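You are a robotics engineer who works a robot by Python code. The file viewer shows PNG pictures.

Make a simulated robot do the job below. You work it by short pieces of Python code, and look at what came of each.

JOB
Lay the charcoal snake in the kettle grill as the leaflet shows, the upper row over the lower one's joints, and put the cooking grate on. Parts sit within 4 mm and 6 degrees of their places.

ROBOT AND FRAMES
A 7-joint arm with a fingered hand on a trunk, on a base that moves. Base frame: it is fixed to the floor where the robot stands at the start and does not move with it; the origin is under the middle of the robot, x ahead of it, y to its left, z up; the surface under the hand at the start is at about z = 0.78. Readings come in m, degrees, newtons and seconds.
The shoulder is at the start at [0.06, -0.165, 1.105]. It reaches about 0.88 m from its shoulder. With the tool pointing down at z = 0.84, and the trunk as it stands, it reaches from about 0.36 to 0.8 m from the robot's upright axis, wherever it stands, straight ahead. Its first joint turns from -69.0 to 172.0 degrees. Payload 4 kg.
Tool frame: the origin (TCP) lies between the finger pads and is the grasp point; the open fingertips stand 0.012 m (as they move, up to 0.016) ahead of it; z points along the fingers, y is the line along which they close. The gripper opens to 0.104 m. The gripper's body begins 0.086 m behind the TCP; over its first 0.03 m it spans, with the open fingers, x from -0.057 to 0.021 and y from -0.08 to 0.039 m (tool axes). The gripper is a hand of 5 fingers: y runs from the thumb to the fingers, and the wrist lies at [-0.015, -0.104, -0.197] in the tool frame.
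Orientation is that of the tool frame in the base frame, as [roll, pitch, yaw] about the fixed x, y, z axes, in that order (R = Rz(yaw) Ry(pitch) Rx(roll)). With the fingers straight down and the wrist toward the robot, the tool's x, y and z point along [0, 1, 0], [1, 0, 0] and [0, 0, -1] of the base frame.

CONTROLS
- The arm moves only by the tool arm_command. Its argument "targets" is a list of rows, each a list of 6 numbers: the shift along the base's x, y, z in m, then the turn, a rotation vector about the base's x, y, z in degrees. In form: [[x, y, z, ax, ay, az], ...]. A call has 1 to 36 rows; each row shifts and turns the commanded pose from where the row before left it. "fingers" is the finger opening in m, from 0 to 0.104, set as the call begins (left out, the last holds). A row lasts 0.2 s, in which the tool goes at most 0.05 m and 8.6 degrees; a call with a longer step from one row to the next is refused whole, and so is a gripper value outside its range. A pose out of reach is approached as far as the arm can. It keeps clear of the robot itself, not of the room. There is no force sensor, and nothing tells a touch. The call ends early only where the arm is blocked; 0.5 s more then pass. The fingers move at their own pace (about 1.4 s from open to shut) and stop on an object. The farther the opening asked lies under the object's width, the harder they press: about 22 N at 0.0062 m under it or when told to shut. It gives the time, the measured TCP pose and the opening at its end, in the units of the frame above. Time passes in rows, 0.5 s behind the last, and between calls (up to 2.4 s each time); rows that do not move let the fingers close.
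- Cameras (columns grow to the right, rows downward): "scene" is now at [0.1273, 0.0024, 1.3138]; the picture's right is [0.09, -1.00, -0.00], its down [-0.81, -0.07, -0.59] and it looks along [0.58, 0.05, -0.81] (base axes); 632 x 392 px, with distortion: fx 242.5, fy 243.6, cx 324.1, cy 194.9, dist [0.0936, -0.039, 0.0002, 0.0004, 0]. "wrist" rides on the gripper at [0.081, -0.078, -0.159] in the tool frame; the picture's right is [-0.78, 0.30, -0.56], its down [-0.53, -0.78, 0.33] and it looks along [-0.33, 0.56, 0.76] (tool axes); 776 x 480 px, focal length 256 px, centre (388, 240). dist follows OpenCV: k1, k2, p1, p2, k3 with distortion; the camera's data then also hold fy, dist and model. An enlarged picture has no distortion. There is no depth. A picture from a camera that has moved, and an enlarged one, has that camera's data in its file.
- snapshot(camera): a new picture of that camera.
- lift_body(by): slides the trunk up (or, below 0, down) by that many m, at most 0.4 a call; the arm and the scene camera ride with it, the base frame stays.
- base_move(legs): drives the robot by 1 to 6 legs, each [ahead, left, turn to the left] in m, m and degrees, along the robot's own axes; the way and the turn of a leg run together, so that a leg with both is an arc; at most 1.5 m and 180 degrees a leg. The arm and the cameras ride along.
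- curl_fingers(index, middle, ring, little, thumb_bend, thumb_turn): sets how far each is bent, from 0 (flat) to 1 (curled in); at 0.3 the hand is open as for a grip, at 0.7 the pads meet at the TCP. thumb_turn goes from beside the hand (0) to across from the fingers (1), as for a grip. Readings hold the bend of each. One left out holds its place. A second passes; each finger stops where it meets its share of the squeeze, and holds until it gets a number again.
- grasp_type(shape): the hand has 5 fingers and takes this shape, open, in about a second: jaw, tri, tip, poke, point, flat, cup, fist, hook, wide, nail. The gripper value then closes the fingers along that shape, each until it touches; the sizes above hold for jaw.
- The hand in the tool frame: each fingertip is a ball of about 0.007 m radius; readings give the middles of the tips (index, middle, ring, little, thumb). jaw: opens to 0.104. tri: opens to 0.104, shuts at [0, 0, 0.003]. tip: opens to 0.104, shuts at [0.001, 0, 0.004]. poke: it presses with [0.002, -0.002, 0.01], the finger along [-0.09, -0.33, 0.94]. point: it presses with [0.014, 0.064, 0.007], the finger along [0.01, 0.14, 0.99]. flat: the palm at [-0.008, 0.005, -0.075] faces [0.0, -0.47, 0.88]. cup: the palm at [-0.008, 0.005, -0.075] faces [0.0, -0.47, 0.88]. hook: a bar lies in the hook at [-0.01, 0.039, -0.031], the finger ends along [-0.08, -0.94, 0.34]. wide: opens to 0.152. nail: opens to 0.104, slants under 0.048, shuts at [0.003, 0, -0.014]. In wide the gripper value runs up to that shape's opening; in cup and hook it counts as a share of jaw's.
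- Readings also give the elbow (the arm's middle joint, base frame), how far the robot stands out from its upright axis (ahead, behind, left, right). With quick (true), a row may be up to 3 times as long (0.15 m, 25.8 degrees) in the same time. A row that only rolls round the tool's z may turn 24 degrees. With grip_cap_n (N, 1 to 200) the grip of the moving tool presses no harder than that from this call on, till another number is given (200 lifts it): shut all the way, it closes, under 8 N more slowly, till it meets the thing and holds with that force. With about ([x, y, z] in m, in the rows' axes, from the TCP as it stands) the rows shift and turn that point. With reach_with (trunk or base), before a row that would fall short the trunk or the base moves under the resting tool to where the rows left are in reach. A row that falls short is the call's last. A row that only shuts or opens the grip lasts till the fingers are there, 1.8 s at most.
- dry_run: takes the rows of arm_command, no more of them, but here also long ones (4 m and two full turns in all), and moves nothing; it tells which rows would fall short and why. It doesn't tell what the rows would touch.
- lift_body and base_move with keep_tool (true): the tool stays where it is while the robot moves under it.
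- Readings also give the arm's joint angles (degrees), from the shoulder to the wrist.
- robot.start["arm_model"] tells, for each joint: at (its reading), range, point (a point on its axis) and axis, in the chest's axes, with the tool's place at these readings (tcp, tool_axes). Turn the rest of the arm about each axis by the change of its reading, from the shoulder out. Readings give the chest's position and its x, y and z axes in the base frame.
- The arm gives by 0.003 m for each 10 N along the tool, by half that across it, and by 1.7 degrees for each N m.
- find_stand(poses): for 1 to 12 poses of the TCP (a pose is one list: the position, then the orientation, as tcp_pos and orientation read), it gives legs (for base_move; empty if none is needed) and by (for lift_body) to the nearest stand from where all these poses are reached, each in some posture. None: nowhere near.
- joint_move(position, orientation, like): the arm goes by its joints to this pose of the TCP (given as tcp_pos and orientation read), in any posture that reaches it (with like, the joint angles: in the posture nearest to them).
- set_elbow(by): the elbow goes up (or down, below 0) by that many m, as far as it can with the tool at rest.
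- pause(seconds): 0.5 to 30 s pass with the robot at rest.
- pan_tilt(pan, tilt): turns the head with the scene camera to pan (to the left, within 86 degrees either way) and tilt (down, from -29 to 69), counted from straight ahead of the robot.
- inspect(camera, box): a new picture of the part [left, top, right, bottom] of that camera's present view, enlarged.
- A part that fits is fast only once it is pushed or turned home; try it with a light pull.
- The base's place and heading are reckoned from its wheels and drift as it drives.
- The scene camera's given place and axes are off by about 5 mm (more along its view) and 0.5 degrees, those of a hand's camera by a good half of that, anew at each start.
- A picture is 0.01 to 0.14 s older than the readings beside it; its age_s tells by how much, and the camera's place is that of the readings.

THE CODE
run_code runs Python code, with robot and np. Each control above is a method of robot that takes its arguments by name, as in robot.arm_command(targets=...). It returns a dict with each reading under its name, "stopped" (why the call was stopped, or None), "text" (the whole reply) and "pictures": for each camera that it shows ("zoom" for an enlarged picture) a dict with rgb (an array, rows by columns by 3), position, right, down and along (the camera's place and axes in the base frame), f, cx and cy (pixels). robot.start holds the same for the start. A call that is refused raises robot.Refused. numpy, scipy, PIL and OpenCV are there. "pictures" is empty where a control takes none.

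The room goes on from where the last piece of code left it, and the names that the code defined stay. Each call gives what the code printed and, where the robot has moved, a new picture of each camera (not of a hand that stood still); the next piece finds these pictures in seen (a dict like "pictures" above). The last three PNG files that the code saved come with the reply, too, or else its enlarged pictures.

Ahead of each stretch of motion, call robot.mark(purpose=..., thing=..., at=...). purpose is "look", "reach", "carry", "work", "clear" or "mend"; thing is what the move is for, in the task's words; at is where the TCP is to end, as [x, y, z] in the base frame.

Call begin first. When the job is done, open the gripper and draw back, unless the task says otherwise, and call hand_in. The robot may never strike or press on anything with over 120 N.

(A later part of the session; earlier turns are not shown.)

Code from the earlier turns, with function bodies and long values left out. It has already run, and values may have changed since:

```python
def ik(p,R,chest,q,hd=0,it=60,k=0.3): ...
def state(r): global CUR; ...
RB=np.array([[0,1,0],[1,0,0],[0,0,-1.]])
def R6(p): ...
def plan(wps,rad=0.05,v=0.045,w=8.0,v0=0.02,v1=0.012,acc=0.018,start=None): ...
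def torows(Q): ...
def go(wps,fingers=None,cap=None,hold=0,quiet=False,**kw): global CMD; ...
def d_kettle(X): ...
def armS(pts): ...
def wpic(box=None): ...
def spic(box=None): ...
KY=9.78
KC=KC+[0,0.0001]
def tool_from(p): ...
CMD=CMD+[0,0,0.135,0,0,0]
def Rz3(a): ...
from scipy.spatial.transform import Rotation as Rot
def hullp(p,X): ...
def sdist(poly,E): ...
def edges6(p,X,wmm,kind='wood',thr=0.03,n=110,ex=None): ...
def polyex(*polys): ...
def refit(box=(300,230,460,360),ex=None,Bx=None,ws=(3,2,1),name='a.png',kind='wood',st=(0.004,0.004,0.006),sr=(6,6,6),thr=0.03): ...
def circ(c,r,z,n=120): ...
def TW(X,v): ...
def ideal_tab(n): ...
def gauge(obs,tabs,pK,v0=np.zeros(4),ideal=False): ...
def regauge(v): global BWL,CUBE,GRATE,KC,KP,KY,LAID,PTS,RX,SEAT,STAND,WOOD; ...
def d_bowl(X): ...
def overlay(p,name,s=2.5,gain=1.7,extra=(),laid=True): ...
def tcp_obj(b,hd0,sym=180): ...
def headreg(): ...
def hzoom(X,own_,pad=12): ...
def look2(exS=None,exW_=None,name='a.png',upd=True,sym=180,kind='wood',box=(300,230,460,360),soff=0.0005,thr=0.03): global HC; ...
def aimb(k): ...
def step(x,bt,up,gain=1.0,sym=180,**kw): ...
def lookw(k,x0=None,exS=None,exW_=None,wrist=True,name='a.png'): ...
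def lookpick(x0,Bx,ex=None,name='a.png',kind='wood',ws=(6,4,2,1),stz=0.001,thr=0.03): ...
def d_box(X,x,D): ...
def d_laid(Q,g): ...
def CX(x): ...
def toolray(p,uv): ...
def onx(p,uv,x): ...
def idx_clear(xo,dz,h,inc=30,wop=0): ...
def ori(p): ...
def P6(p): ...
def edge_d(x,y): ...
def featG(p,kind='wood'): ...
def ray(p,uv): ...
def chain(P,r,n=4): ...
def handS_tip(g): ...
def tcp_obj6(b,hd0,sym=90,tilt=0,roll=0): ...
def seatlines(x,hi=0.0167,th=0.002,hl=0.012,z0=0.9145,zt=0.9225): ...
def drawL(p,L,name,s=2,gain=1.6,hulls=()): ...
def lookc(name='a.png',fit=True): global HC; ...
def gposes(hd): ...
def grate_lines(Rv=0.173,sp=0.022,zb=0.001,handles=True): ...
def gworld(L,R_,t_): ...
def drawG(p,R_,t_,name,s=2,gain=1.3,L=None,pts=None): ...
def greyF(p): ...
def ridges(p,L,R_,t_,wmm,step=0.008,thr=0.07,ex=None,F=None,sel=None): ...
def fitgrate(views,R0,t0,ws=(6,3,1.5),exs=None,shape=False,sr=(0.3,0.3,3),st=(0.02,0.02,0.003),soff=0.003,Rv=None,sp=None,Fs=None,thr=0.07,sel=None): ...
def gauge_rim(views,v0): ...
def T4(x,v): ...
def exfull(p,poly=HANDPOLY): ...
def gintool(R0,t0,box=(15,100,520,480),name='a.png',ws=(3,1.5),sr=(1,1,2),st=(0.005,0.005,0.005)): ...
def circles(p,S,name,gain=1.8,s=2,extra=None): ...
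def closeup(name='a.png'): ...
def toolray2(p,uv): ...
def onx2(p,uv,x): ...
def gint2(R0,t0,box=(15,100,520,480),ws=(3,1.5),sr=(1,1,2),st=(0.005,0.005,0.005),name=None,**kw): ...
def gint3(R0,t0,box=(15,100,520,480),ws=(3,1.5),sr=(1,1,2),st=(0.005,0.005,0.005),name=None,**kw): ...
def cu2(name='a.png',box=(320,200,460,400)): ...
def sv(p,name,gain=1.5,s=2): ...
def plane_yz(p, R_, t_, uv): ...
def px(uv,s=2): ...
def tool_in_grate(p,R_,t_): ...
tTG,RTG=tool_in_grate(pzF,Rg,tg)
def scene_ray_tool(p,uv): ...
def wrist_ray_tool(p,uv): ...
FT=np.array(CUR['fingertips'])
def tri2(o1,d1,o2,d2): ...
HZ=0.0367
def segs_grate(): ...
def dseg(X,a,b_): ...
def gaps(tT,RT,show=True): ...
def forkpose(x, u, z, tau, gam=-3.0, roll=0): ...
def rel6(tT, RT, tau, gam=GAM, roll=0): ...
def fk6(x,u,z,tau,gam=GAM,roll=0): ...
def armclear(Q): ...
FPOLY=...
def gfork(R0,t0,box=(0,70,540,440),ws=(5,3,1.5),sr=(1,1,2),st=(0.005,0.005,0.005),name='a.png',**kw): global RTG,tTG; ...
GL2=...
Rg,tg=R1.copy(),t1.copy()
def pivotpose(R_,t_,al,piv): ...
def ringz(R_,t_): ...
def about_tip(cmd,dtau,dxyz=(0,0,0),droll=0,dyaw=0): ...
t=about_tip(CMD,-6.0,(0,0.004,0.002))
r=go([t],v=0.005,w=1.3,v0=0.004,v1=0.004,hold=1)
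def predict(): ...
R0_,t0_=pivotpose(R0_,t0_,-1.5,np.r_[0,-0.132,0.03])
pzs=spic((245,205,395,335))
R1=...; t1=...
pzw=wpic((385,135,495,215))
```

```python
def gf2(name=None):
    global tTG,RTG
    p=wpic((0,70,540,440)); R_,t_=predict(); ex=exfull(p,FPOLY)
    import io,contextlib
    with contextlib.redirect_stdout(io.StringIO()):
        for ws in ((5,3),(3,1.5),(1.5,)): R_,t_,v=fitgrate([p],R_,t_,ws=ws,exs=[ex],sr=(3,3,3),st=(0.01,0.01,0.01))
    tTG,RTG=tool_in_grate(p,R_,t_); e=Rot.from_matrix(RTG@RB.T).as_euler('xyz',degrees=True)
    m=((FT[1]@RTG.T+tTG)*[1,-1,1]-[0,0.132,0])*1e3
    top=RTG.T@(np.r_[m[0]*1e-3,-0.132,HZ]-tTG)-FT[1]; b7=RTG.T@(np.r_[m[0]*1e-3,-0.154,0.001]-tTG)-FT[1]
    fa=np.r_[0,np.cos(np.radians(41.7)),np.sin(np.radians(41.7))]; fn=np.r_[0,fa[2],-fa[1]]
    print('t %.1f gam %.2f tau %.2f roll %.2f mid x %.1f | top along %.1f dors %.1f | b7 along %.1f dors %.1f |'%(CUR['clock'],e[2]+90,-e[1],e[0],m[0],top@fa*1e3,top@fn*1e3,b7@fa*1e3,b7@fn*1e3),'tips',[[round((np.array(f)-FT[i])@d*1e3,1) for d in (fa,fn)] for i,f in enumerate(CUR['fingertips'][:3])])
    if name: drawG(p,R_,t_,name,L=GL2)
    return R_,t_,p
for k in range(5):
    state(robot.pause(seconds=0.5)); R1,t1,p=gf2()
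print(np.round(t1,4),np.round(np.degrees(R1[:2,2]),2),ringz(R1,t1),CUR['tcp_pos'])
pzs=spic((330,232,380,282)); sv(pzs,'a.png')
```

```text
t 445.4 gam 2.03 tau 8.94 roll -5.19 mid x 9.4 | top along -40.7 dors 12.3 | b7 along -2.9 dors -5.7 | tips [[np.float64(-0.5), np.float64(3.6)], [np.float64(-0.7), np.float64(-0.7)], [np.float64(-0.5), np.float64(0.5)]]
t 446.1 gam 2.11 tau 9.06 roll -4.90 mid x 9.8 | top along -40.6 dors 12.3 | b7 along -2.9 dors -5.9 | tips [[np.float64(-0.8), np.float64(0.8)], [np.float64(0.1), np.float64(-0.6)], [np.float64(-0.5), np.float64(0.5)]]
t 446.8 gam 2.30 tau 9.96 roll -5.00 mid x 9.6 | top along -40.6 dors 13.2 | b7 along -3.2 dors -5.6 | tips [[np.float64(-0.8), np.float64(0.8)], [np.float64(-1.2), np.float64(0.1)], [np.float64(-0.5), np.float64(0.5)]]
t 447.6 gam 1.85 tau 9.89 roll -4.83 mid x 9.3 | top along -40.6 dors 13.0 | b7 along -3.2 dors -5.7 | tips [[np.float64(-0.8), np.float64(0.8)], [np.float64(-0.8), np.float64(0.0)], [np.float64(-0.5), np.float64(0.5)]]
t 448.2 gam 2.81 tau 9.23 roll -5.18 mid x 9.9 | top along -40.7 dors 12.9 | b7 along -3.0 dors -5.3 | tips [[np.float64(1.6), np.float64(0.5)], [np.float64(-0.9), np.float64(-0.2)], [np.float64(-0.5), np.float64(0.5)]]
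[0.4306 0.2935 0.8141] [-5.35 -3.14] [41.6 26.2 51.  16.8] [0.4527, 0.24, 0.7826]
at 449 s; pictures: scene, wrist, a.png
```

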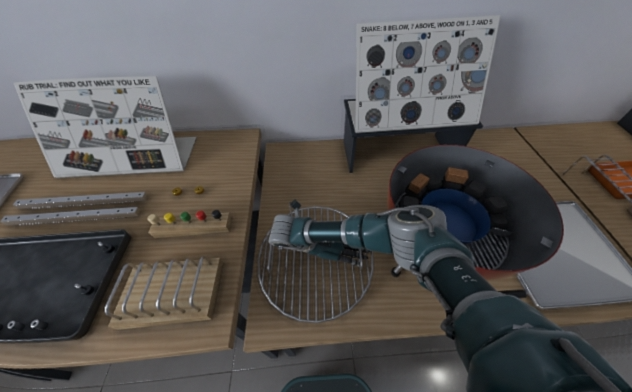

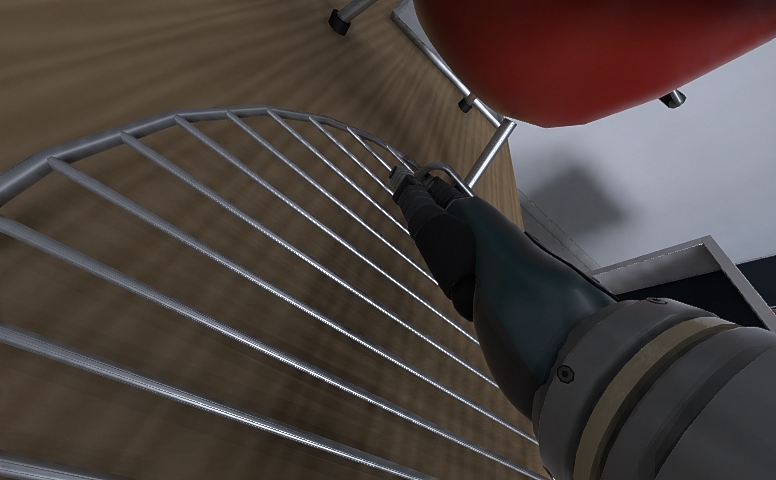

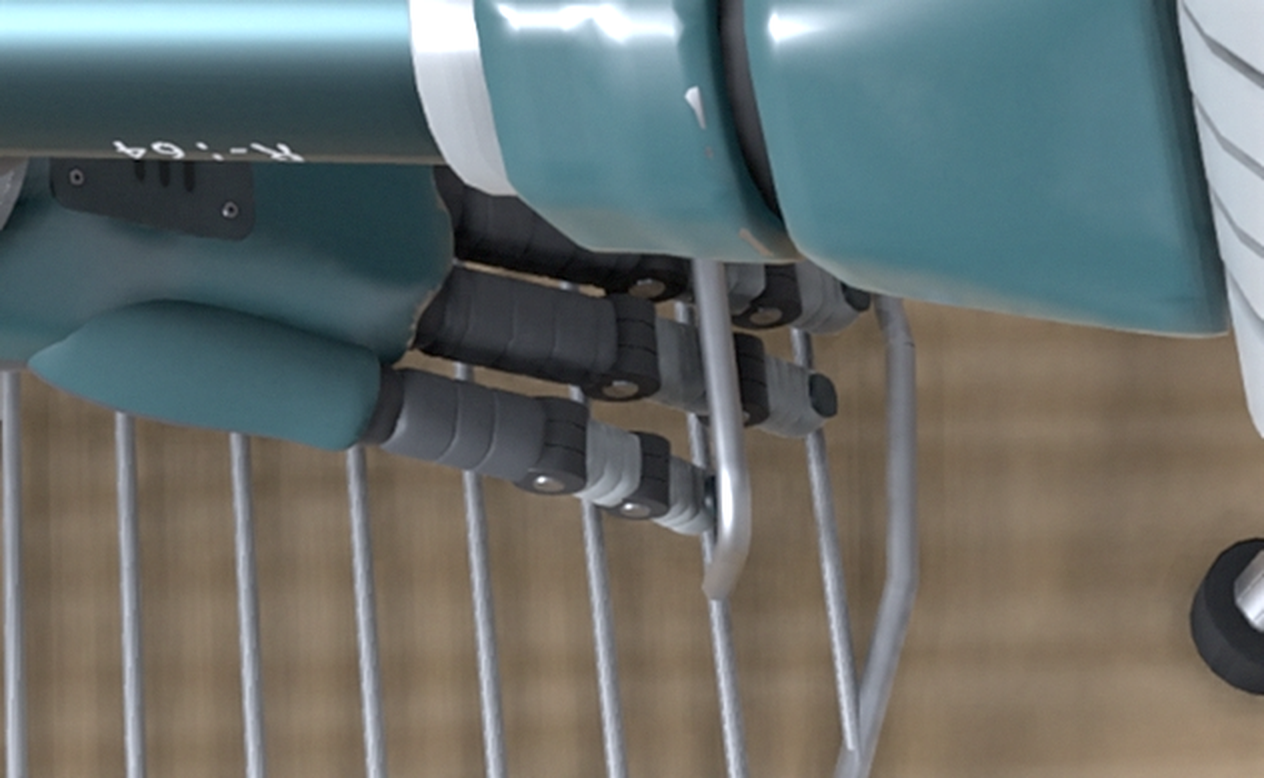

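```python
def tool_world():
    to,Rt=tool_from(wpic()); return to+Rt@(0.0027*np.r_[-0.42,0.40,0.815]),Rt
def eul(R_):
    e=Rot.from_matrix(R_@RB.T).as_euler('xyz',degrees=True); return np.r_[e[2],-e[1],e[0]]
TW=tool_world(); print(np.round(TW[0],4),np.round(eul(TW[1]),2),np.round(CMD,4))
def cmd_for(c,yaw=KY,rel=None,tilt=(0,0)):
    tT,RT=rel or (tTG,RTG); Rd=Rz3(yaw)@Rot.from_rotvec(np.radians([tilt[0],tilt[1],0])).as_matrix()
    t=CMD.copy(); t[:3]+=np.array(c)+Rd@tT-TW[0]; t[3:]+=eul(Rd@RT)-eul(TW[1]); return t
RTa=R6([0,0,0,-90+2.9,9.4,-5.8]); ptop=np.r_[0.0096,-0.132,HZ]; tTa=ptop-RTa@(RTG.T@(ptop-tTG)); rel=(tTa,RTa)
w1=cmd_for((0.420,0.308,0.875),rel=rel); w2=cmd_for((0.420,0.308,1.10),rel=rel); w3=cmd_for((KC[0],KC[1],1.10),rel=rel); w4=cmd_for((KC[0],KC[1],1.075),rel=rel)
Q=plan([w1,w2,w3,w4],start=CMD,rad=0.05,v=0.03,w=2.0,v0=0.006,v1=0.006,acc=0.005)
print(len(Q)-1,np.round(np.array([w1,w2,w3,w4]),3))
a=np.radians(np.arange(0,360,3)); RING=np.c_[0.173*np.cos(a),0.173*np.sin(a),0*a]
ch=np.array(CUR['chest position']); q=np.array(CUR['joint angles']); hd=CUR['robot x, y, heading'][2]
for p_ in Q:
    Rt=R6(np.r_[0,0,0,p_[3:]-CMD[3:]+eul(TW[1])]); to=p_[:3]-CMD[:3]+TW[0]; Rgr=Rt@RTG.T; c=to-Rgr@tTG; X=RING@Rgr.T+c
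    q,e,pts=ik(p_[:3],R6(p_),ch,q,hd=hd,it=14,k=0.05); Xa,ra=armS(pts)
    dg=(np.linalg.norm(Xa[:,None]-X[None],axis=2).min(1)-ra).min()
    print(np.round(c,3),'tilt',np.round(np.degrees(Rgr[:2,2]),1),'ring-kettle %.0f'%((d_kettle(X).min()-0.003)*1e3),'arm-kettle %.0f'%((d_kettle(Xa)-ra).min()*1e3),'arm-ring %.0f'%(dg*1e3),np.round(q))
print(robot.dry_run(targets=torows(Q)[:36])['text'])
```

```text
[0.4531 0.2402 0.78  ] [-81.78   6.92   0.64] [  0.4548   0.2396   0.788  -81.7667   5.9603   0.4461]
32 [[  0.444   0.253   0.85  -77.435   8.445  -5.994]
 [  0.444   0.253   1.075 -77.435   8.445  -5.994]
 [  0.539  -0.13    1.075 -77.435   8.445  -5.994]
 [  0.539  -0.13    1.05  -77.435   8.445  -5.994]]
[0.431 0.294 0.814] tilt [-5.3 -3.1] ring-kettle 67 arm-kettle 26 arm-ring 135 [  58.    7. -103.   70. -129.  106.  -16.]
[0.43  0.294 0.817] tilt [-5.1 -3. ] ring-kettle 69 arm-kettle 31 arm-ring 135 [  60.    7. -105.   70. -127.  106.  -16.]
[0.429 0.295 0.822] tilt [-4.5 -2.7] ring-kettle 72 arm-kettle 37 arm-ring 135 [  61.    7. -106.   71. -125.  106.  -16.]
[0.428 0.297 0.83 ] tilt [-3.8 -2.3] ring-kettle 77 arm-kettle 45 arm-ring 136 [  63.    6. -108.   72. -122.  106.  -16.]
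[0.426 0.3   0.84 ] tilt [-2.8 -1.8] ring-kettle 84 arm-kettle 53 arm-ring 136 [  64.    6. -109.   73. -120.  106.  -16.]
[0.424 0.302 0.853] tilt [-1.6 -1.1] ring-kettle 81 arm-kettle 63 arm-ring 136 [  67.    6. -110.   74. -117.  107.  -16.]
[0.421 0.306 0.876] tilt [-0.3 -0.3] ring-kettle 71 arm-kettle 78 arm-ring 136 [  70.    5. -110.   77. -113.  109.  -16.]
[0.42  0.308 0.905] tilt [0.4 0.2] ring-kettle 63 arm-kettle 96 arm-ring 136 [  73.    6. -111.   80. -109.  111.  -16.]
[0.42  0.308 0.934] tilt [0.6 0.3] ring-kettle 53 arm-kettle 115 arm-ring 136 [  77.    6. -111.   84. -106.  112.  -14.]
[0.42  0.308 0.963] tilt [0.6 0.3] ring-kettle 44 arm-kettle 137 arm-ring 136 [  82.    7. -111.   87. -101.  113.  -13.]
[0.42  0.308 0.992] tilt [0.6 0.3] ring-kettle 36 arm-kettle 162 arm-ring 136 [  86.    7. -111.   89.  -97.  114.  -13.]
[0.42  0.308 1.021] tilt [0.6 0.3] ring-kettle 33 arm-kettle 187 arm-ring 136 [  91.    7. -112.   91.  -93.  114.  -13.]
[0.42  0.308 1.05 ] tilt [0.6 0.3] ring-kettle 35 arm-kettle 212 arm-ring 136 [  95.    8. -112.   93.  -89.  114.  -13.]
[0.421 0.302 1.078] tilt [0.6 0.3] ring-kettle 48 arm-kettle 236 arm-ring 136 [ 100.    8. -113.   95.  -85.  113.  -14.]
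[0.426 0.281 1.096] tilt [0.6 0.3] ring-kettle 58 arm-kettle 248 arm-ring 136 [ 104.   11. -115.   98.  -83.  112.  -15.]
[0.433 0.253 1.1  ] tilt [0.6 0.3] ring-kettle 60 arm-kettle 244 arm-ring 136 [ 107.   15. -118.  101.  -84.  110.  -17.]
[0.44  0.225 1.1  ] tilt [0.6 0.3] ring-kettle 60 arm-kettle 235 arm-ring 136 [ 109.   19. -120.  103.  -85.  108.  -19.]
[0.447 0.196 1.1  ] tilt [0.6 0.3] ring-kettle 60 arm-kettle 223 arm-ring 136 [ 110.   23. -123.  105.  -87.  107.  -22.]
[0.454 0.168 1.1  ] tilt [0.6 0.3] ring-kettle 60 arm-kettle 210 arm-ring 136 [ 112.   26. -125.  106.  -89.  105.  -24.]
[0.461 0.14  1.1  ] tilt [0.6 0.3] ring-kettle 59 arm-kettle 196 arm-ring 136 [ 113.   30. -127.  107.  -92.  104.  -27.]
[0.468 0.112 1.1  ] tilt [0.6 0.3] ring-kettle 59 arm-kettle 185 arm-ring 136 [ 114.   34. -129.  108.  -94.  103.  -30.]
[0.475 0.083 1.1  ] tilt [0.6 0.3] ring-kettle 59 arm-kettle 177 arm-ring 136 [ 115.   38. -131.  108.  -97.  103.  -33.]
[0.482 0.056 1.1  ] tilt [0.6 0.3] ring-kettle 59 arm-kettle 172 arm-ring 136 [ 115.   42. -132.  108. -101.  102.  -37.]
[0.488 0.031 1.1  ] tilt [0.6 0.3] ring-kettle 59 arm-kettle 171 arm-ring 136 [ 116.   45. -132.  107. -103.  102.  -40.]
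[0.494 0.008 1.1  ] tilt [0.6 0.3] ring-kettle 59 arm-kettle 172 arm-ring 136 [ 116.   49. -132.  106. -106.  101.  -44.]
[ 0.499 -0.012  1.1  ] tilt [0.6 0.3] ring-kettle 59 arm-kettle 176 arm-ring 136 [ 116.   51. -132.  105. -109.  101.  -47.]
[ 0.503 -0.03   1.1  ] tilt [0.6 0.3] ring-kettle 59 arm-kettle 181 arm-ring 136 [ 115.   54. -132.  104. -111.  101.  -50.]
[ 0.507 -0.046  1.099] tilt [0.6 0.3] ring-kettle 58 arm-kettle 185 arm-ring 136 [ 115.   56. -131.  103. -113.  101.  -52.]
[ 0.511 -0.06   1.097] tilt [0.6 0.3] ring-kettle 57 arm-kettle 189 arm-ring 136 [ 114.   58. -130.  102. -115.  100.  -54.]
[ 0.513 -0.071  1.094] tilt [0.6 0.3] ring-kettle 54 arm-kettle 190 arm-ring 136 [ 112.   59. -129.  101. -116.  100.  -56.]
[ 0.515 -0.075  1.086] tilt [0.6 0.3] ring-kettle 48 arm-kettle 186 arm-ring 136 [ 111.   60. -128.  100. -117.   99.  -56.]
[ 0.515 -0.075  1.079] tilt [0.6 0.3] ring-kettle 41 arm-kettle 180 arm-ring 136 [ 109.   60. -127.  100. -118.   99.  -56.]
[ 0.515 -0.075  1.075] tilt [0.6 0.3] ring-kettle 36 arm-kettle 176 arm-ring 136 [ 107.   60. -125.  100. -119.   99.  -56.]
every row is in reach
fingertips at the last pose, as now bent (base frame): [[0.571, -0.215, 1.084], [0.551, -0.23, 1.084], [0.528, -0.225, 1.089], [0.503, -0.205, 1.1], [0.592, -0.166, 1.097]]
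at 449 s; pictures: scene, wrist
```

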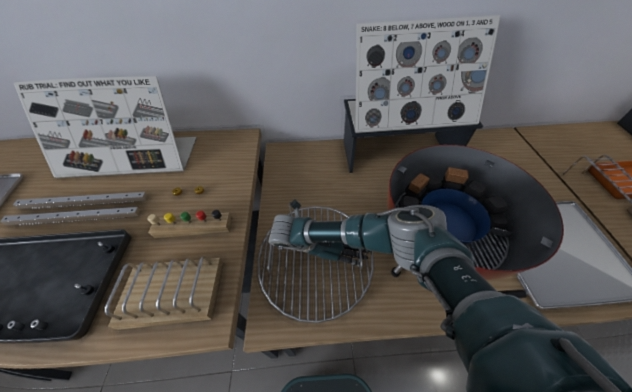

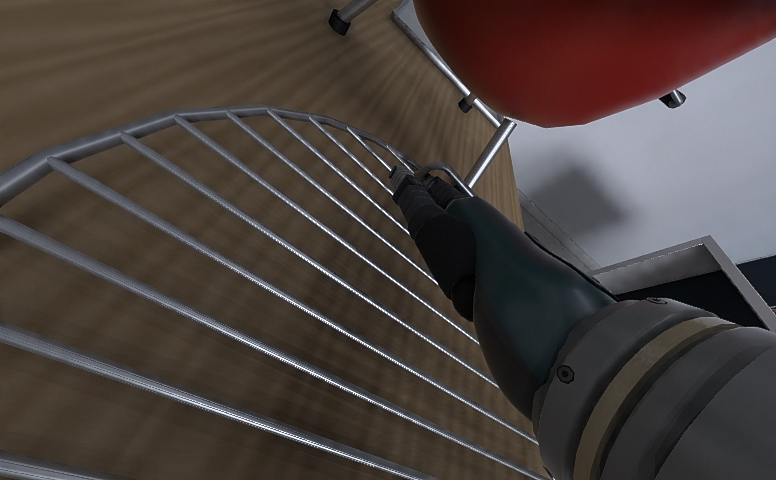

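```python
robot.mark(purpose='carry',thing='cooking grate',at=[0.539,-0.13,0.995])
r=go([w1],v=0.012,w=1.5,v0=0.006,v1=0.008,acc=0.005)
R1,t1,p=gf2('a.png'); print(np.round(t1,4),np.round(np.degrees(R1[:2,2]),2),ringz(R1,t1),np.degrees(np.arctan2(R1[1,0],R1[0,0])))
state(robot.pause(seconds=0.5)); R1,t1,p=gf2('a.png'); print(np.round(t1,4),np.round(np.degrees(R1[:2,2]),2),ringz(R1,t1),np.degrees(np.arctan2(R1[1,0],R1[0,0])))
```

```text
at [  0.4414   0.2545   0.8454 -77.2535   9.5433  -6.2874] err mm [-2.3  1.4 -4.2] [ 0.2  1.1 -0.3] gap 0.0002 q [68.1, 4.2, -109.5, 75.0, -114.9, 111.5, -17.4] elb [0.3752, 0.1023, 1.1658] t 450.6
t 450.6 gam 6.87 tau 7.61 roll -8.49 mid x 22.0 | top along -41.0 dors 13.1 | b7 along -2.9 dors -4.2 | tips [[np.float64(-0.1), np.float64(0.4)], [np.float64(-0.8), np.float64(1.5)], [np.float64(-0.8), np.float64(-0.8)]]
[0.417  0.307  0.8714] [-2.63  1.3 ] [86.4 95.9 98.6 83.7] 6.231083464777769
t 451.5 gam 5.31 tau 8.22 roll -7.50 mid x 9.4 | top along -40.8 dors 12.5 | b7 along -2.9 dors -5.2 | tips [[np.float64(0.8), np.float64(-0.5)], [np.float64(-1.5), np.float64(1.5)], [np.float64(-0.4), np.float64(-0.5)]]
[0.4256 0.308  0.8724] [-1.56  0.92] [88.8 95.6 96.5 87.9] 7.62968673890647
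at 452 s; pictures: scene, wrist, a.png
```

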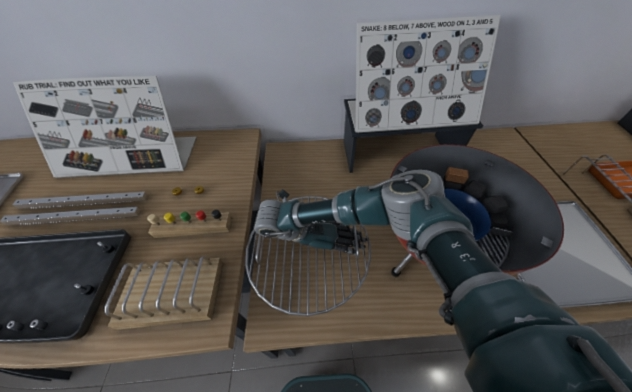

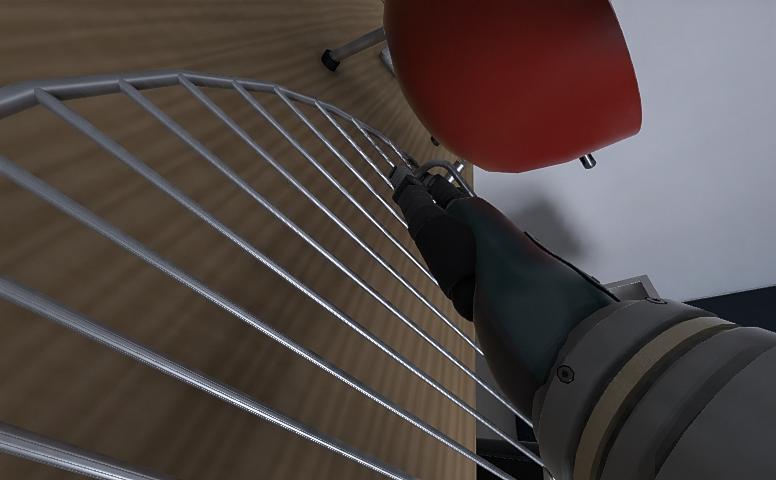

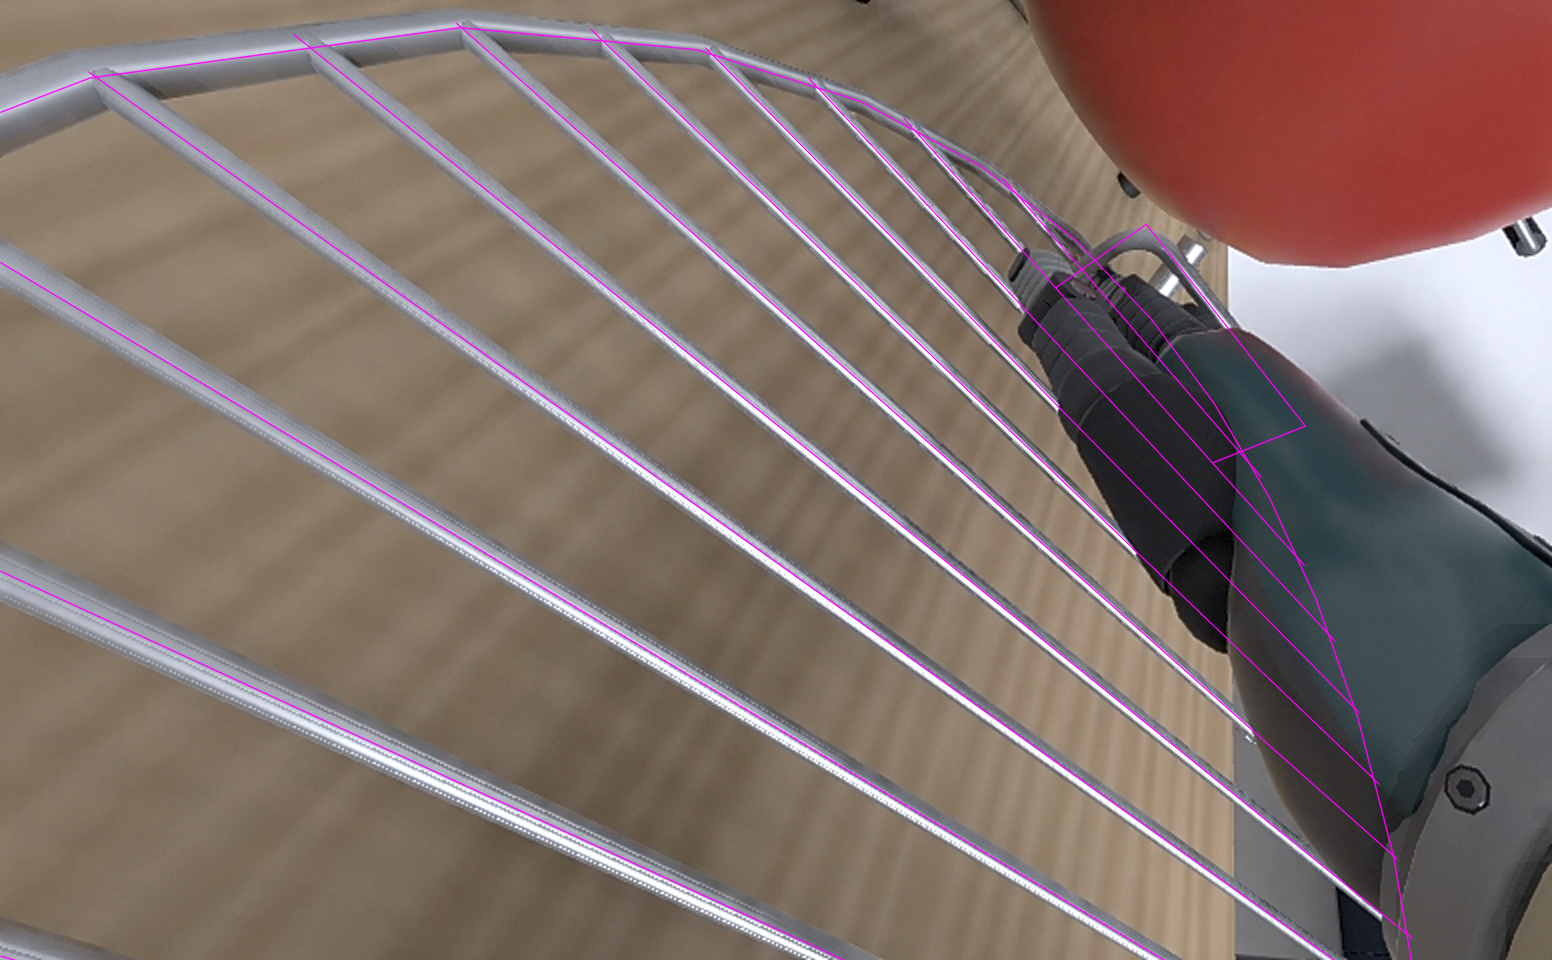

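```python
TW=tool_world()
w2=cmd_for((0.422,0.308,1.10)); w3=cmd_for((KC[0],KC[1],1.10)); w4=cmd_for((KC[0],KC[1],1.075))
Q=plan([w2,w3,w4],start=CMD,rad=0.05,v=0.03,w=2.0,v0=0.008,v1=0.006,acc=0.005)
print(len(Q)-1,np.round(np.array([w2,w3,w4]),3)); d=robot.dry_run(targets=torows(Q)[:36])['text']; print(d[:60])
if d.startswith('every') and len(Q)<=36:
    r=go([w2,w3,w4],rad=0.05,v=0.03,w=2.0,v0=0.008,v1=0.006,acc=0.005,hold=1)
    p=wpic(); sv(p,'a.png')
    ps=spic((375,110,600,300)); sv(ps,'b.png')
```

```text
28 [[  0.441   0.254   1.076 -75.188   7.211  -7.318]
 [  0.534  -0.129   1.076 -75.188   7.211  -7.318]
 [  0.534  -0.129   1.051 -75.188   7.211  -7.318]]
every row is in reach
fingertips at the last pose, as now be
at [  0.5334  -0.1291   1.0455 -75.1769   7.9347  -7.371 ] err mm [-0.8 -0.3 -5.5] [ 0.   0.7 -0.1] gap 0.0961 q [111.5, 59.4, -129.8, 101.9, -117.5, 98.5, -56.6] elb [0.2841, -0.1913, 1.3483] t 458.1
at 459 s; pictures: scene, wrist, a.png, b.png
```

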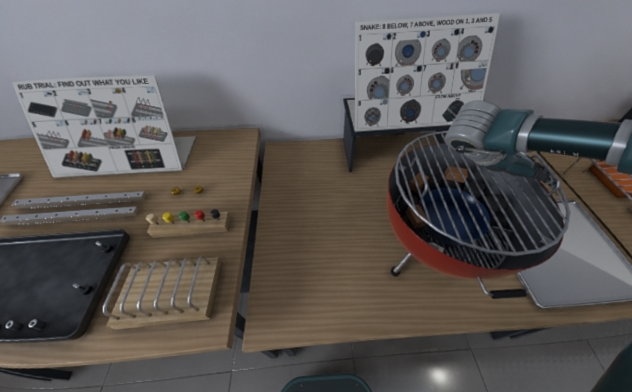

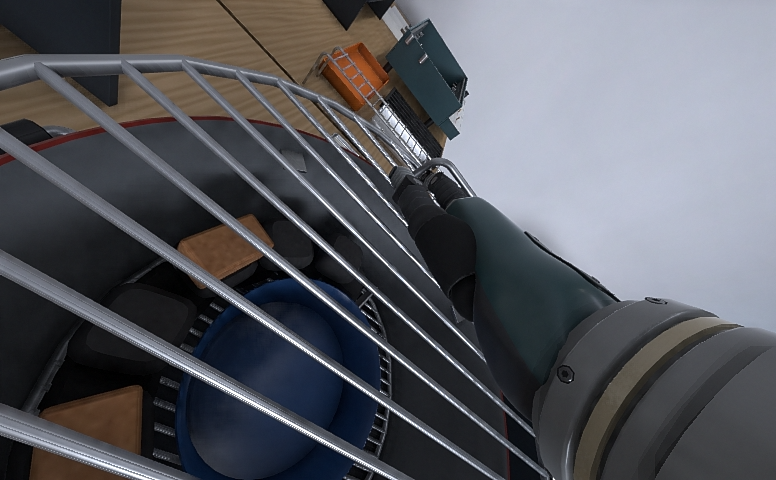

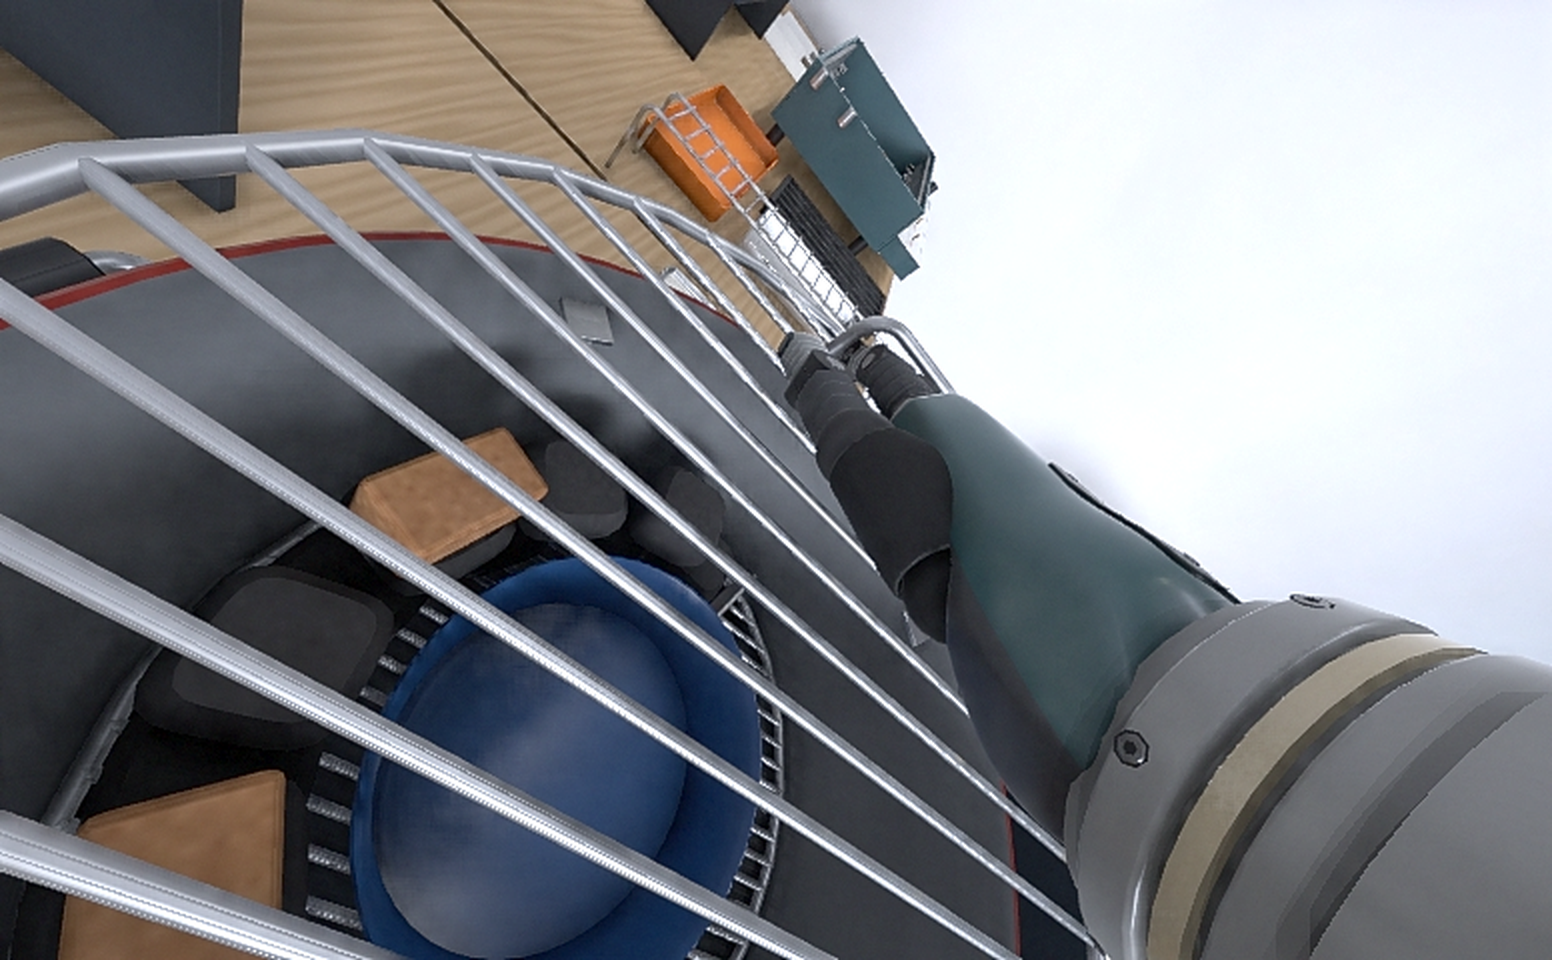

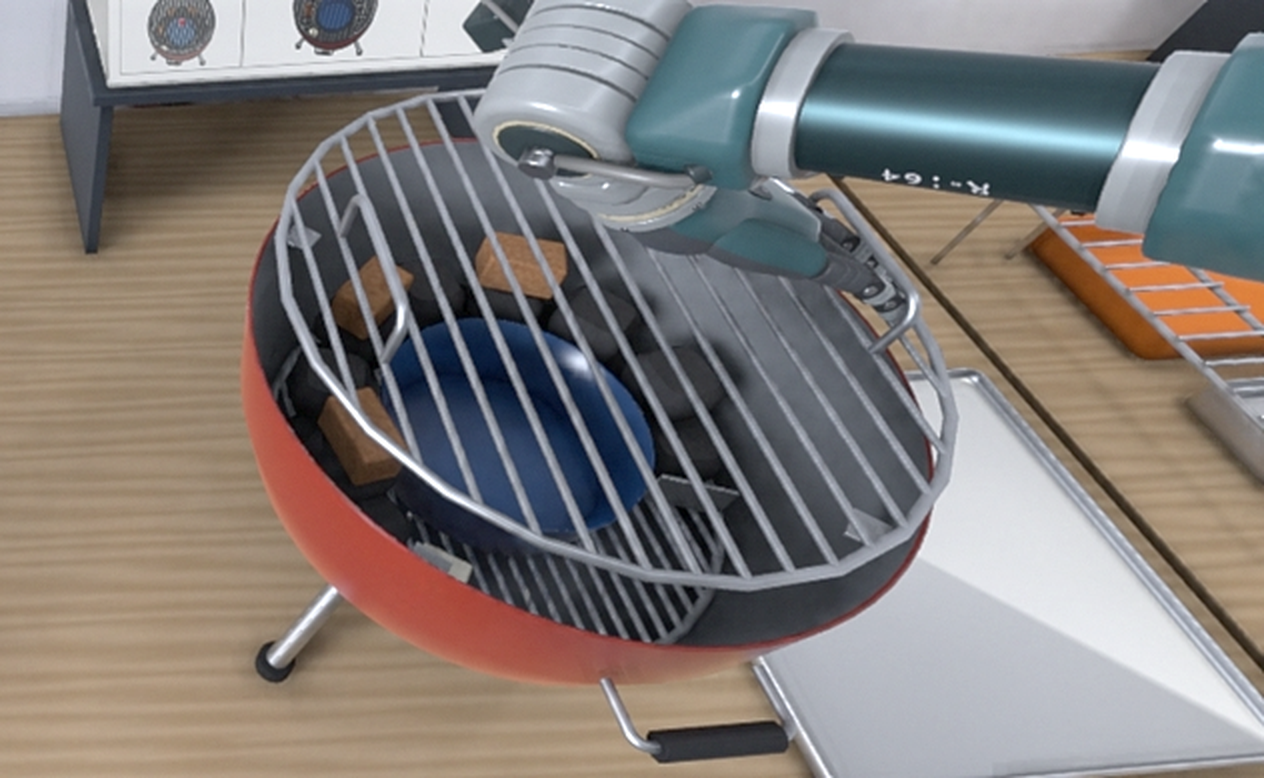

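```python
def lumF(p):
    im=p['rgb'].astype(float); return np.log(im[...,2]+15)*0.5
def qfit(p,R_,t_,ex=None,wss=((5,3),(3,1.5),(1.5,)),thr=0.05):
    import io,contextlib
    for i,ws in enumerate(wss):
        f=io.StringIO()
        with contextlib.redirect_stdout(f): R_,t_,v=fitgrate([p],R_,t_,ws=ws,exs=[ex],sr=(3,3,3),st=(0.01,0.01,0.01),Fs=[lumF(p)],thr=thr)
    print(f.getvalue().split('] n')[1].strip(),end=' '); return R_,t_
def rep(R_,t_,tag=''):
    print(tag,'centre-KC (kettle axes) mm',np.round(Rz3(KY).T@(t_-np.r_[KC[0],KC[1],1.020])*1e3,1),'normal',np.round(np.degrees(Rz3(KY).T@R_[:,2])[:2],2),'yaw %.2f'%(np.degrees(np.arctan2(R_[1,0],R_[0,0]))-KY))
def rimL():
    a=np.radians(np.arange(0,361,3)); L=[np.c_[KC[0]+0.1807*np.cos(a),KC[1]+0.1807*np.sin(a),0*a+1.0374]]
    for k in (45,135,225,315):
        Rk=Rz3(KY+k); L.append(np.array([[0.178,-0.009,0],[0.1607,-0.009,0],[0.1607,0.009,0],[0.178,0.009,0]])@Rk.T+np.r_[KC[0],KC[1],1.017])
    return L
def drawGK(p,R_,t_,name,gain=1.3):
    W2=[]
    for X in gworld(GL2,R_,t_):
        X=X[0]+np.linspace(0,1,20)[:,None]*(X[1]-X[0]); X=X[(X-p['position'])@p['along']>0.04]
        if len(X)>1: W2.append(X)
    for X in rimL():
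        X=X[(X-p['position'])@p['along']>0.04]
        if len(X)>1: W2.append(X)
    drawL(p,W2,name,gain=gain)
state(robot.pause(seconds=0.5))
pw=wpic((0,30,560,400)); ps=spic((375,120,580,285))
R0_,t0_=predict(); rep(R0_,t0_,'pred')
Rs,ts=qfit(ps,R0_,t0_); rep(Rs,ts,'scene')
Rw,tw=qfit(pw,Rs,ts,ex=exfull(pw,FPOLY)); rep(Rw,tw,'wrist')
drawGK(pw,Rw,tw,'a.png'); drawGK(ps,Rs,ts,'b.png')
```

```text
pred centre-KC (kettle axes) mm [ 1.2 -1.  54.8] normal [-0.  -0.2] yaw -0.15
[391] med [0.11] scene centre-KC (kettle axes) mm [ 9.4  0.  57.3] normal [-2.1  -1.88] yaw -3.07
[165] med [0.08] wrist centre-KC (kettle axes) mm [10.3  0.  57.5] normal [-2.2  -1.64] yaw -2.98
at 459 s; pictures: scene, wrist, a.png, b.png
```

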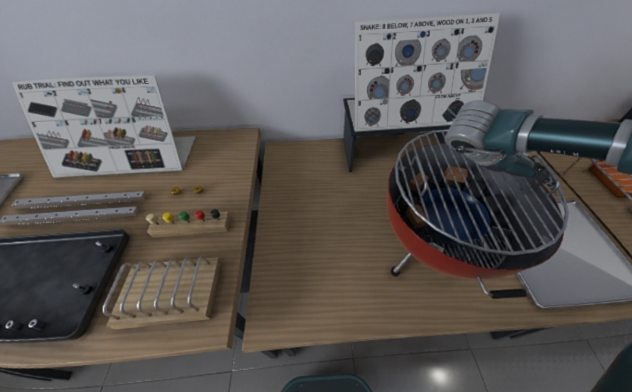

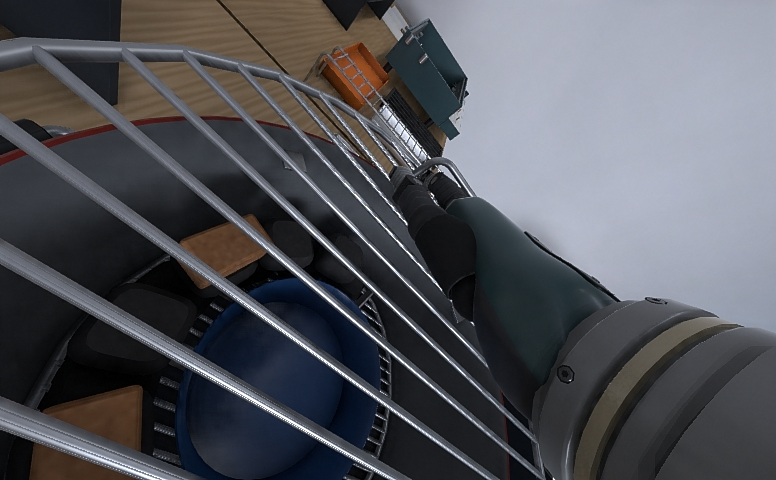

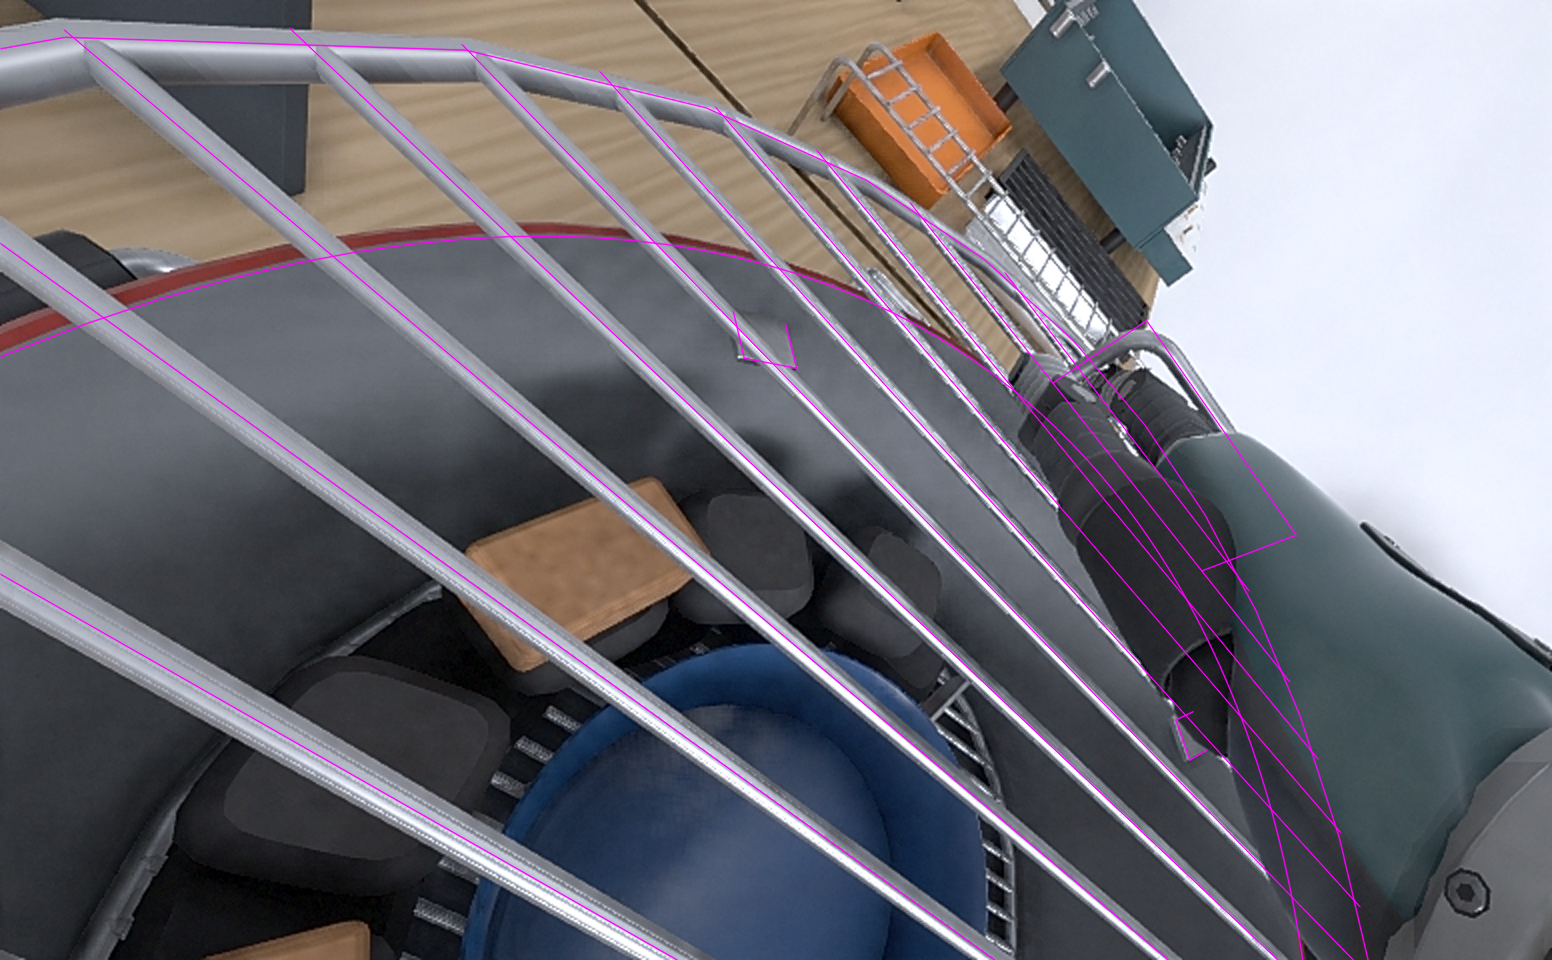

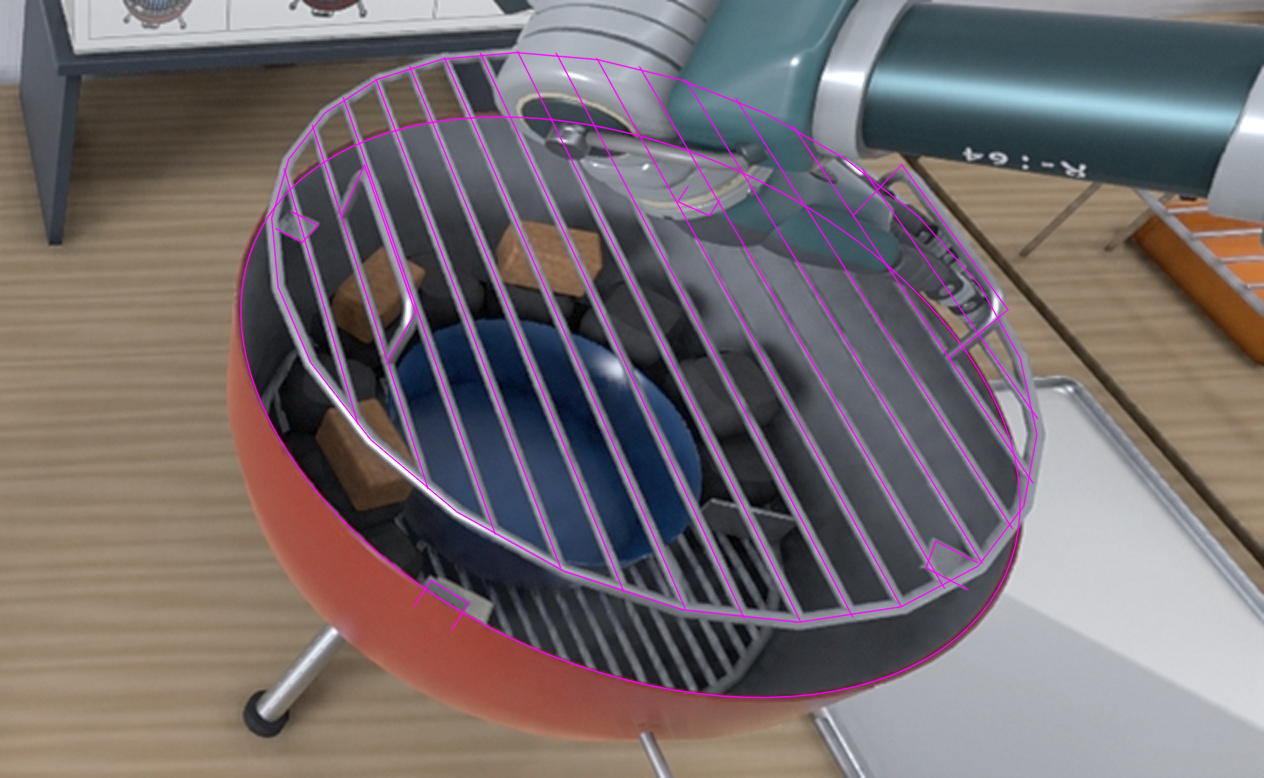

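```python
def relrep(p,R_,t_):
    global tTG,RTG
    tTG,RTG=tool_in_grate(p,R_,t_); e=eul(RTG); m=((FT[1]@RTG.T+tTG)*[1,-1,1]-[0,0.132,0])*1e3
    top=RTG.T@(np.r_[m[0]*1e-3,-0.132,HZ]-tTG)-FT[1]; b7=RTG.T@(np.r_[m[0]*1e-3,-0.154,0.001]-tTG)-FT[1]
    fa=np.r_[0,np.cos(np.radians(41.7)),np.sin(np.radians(41.7))]; fn=np.r_[0,fa[2],-fa[1]]
    print('   t %.1f gam %.2f tau %.2f roll %.2f mid x %.1f | top along %.1f dors %.1f | b7 along %.1f dors %.1f |'%(CUR['clock'],e[0]+90,e[1],e[2],m[0],top@fa*1e3,top@fn*1e3,b7@fa*1e3,b7@fn*1e3),'tips',[round(float((np.array(f)-FT[i])@fn*1e3),1) for i,f in enumerate(CUR['fingertips'][:4])])
relrep(pw,Rw,tw)
PS=[]
for k in range(6):
    state(robot.pause(seconds=0.5)); PS.append((spic((375,120,580,285)),wpic((0,30,560,400)),dict(CUR)))
for ps,pw,c in PS:
    Rs,ts=qfit(ps,Rs,ts); rep(Rs,ts,'scene'); relrep(pw,Rs,ts); print('      ',c['clock'],c['fingertips'][:3])
```

```text
t 459.1 gam 8.45 tau 9.45 roll -9.85 mid x 8.3 | top along -40.3 dors 12.0 | b7 along -2.9 dors -6.5 | tips [0.6, -1.1, -3.9, 1.9]
[74] med [0.66] scene centre-KC (kettle axes) mm [ 7.   4.5 62.8] normal [-0.63 -4.01] yaw -6.05
   t 463.2 gam 11.39 tau 11.97 roll -8.43 mid x 20.5 | top along -41.9 dors 11.1 | b7 along -5.4 dors -9.3 | tips [0.4, 0.6, 0.9, 0.7]
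       459.7 [[0.0115, 0.0955, -0.0254], [-0.009, 0.1064, -0.0205], [-0.032, 0.0958, -0.0228]]
[77] med [0.63] scene centre-KC (kettle axes) mm [11.6  2.2 58.7] normal [-1.82 -3.47] yaw -7.19
   t 463.2 gam 12.64 tau 11.30 roll -9.54 mid x 19.0 | top along -38.8 dors 9.7 | b7 along -2.0 dors -10.4 | tips [0.4, 0.6, 0.9, 0.7]
       460.2 [[0.012, 0.0958, -0.0237], [-0.0105, 0.1067, -0.0207], [-0.032, 0.0969, -0.0232]]
[73] med [0.52] scene centre-KC (kettle axes) mm [13.8  1.5 58.2] normal [-1.26 -3.47] yaw -7.88
   t 463.2 gam 13.25 tau 11.36 roll -9.00 mid x 18.6 | top along -37.9 dors 9.7 | b7 along -1.2 dors -10.5 | tips [0.4, 0.6, 0.9, 0.7]
       460.9 [[0.0111, 0.0962, -0.0242], [-0.0105, 0.1067, -0.0207], [-0.0326, 0.0965, -0.0243]]
[76] med [0.55] scene centre-KC (kettle axes) mm [10.8  3.8 61.3] normal [-0.65 -4.54] yaw -9.08
   t 463.2 gam 14.40 tau 12.48 roll -8.48 mid x 25.4 | top along -38.9 dors 9.9 | b7 along -2.6 dors -11.1 | tips [0.4, 0.6, 0.9, 0.7]
       461.5 [[0.0123, 0.0968, -0.0252], [-0.01, 0.1061, -0.0198], [-0.0327, 0.0958, -0.0227]]
[71] med [0.58] scene centre-KC (kettle axes) mm [ 4.7  8.7 66. ] normal [-0.66 -5.09] yaw -8.64
   t 463.2 gam 14.00 tau 13.04 roll -8.53 mid x 30.9 | top along -43.9 dors 10.6 | b7 along -7.9 dors -10.7 | tips [0.4, 0.6, 0.9, 0.7]
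       462.4 [[0.0104, 0.0956, -0.0235], [-0.01, 0.1061, -0.0198], [-0.0333, 0.0979, -0.0242]]
[78] med [0.56] scene centre-KC (kettle axes) mm [ 6.2  8.5 66.3] normal [ 0.16 -5.56] yaw -9.47
   t 463.2 gam 14.72 tau 13.58 roll -7.73 mid x 31.9 | top along -42.8 dors 10.4 | b7 along -7.0 dors -11.4 | tips [0.4, 0.6, 0.9, 0.7]
       463.2 [[0.0125, 0.0963, -0.0244], [-0.0114, 0.1072, -0.0197], [-0.0326, 0.0983, -0.0249]]
at 464 s; pictures: scene, wrist, 1428_zoom.png, 1430_zoom.png, 1431_zoom.png
```

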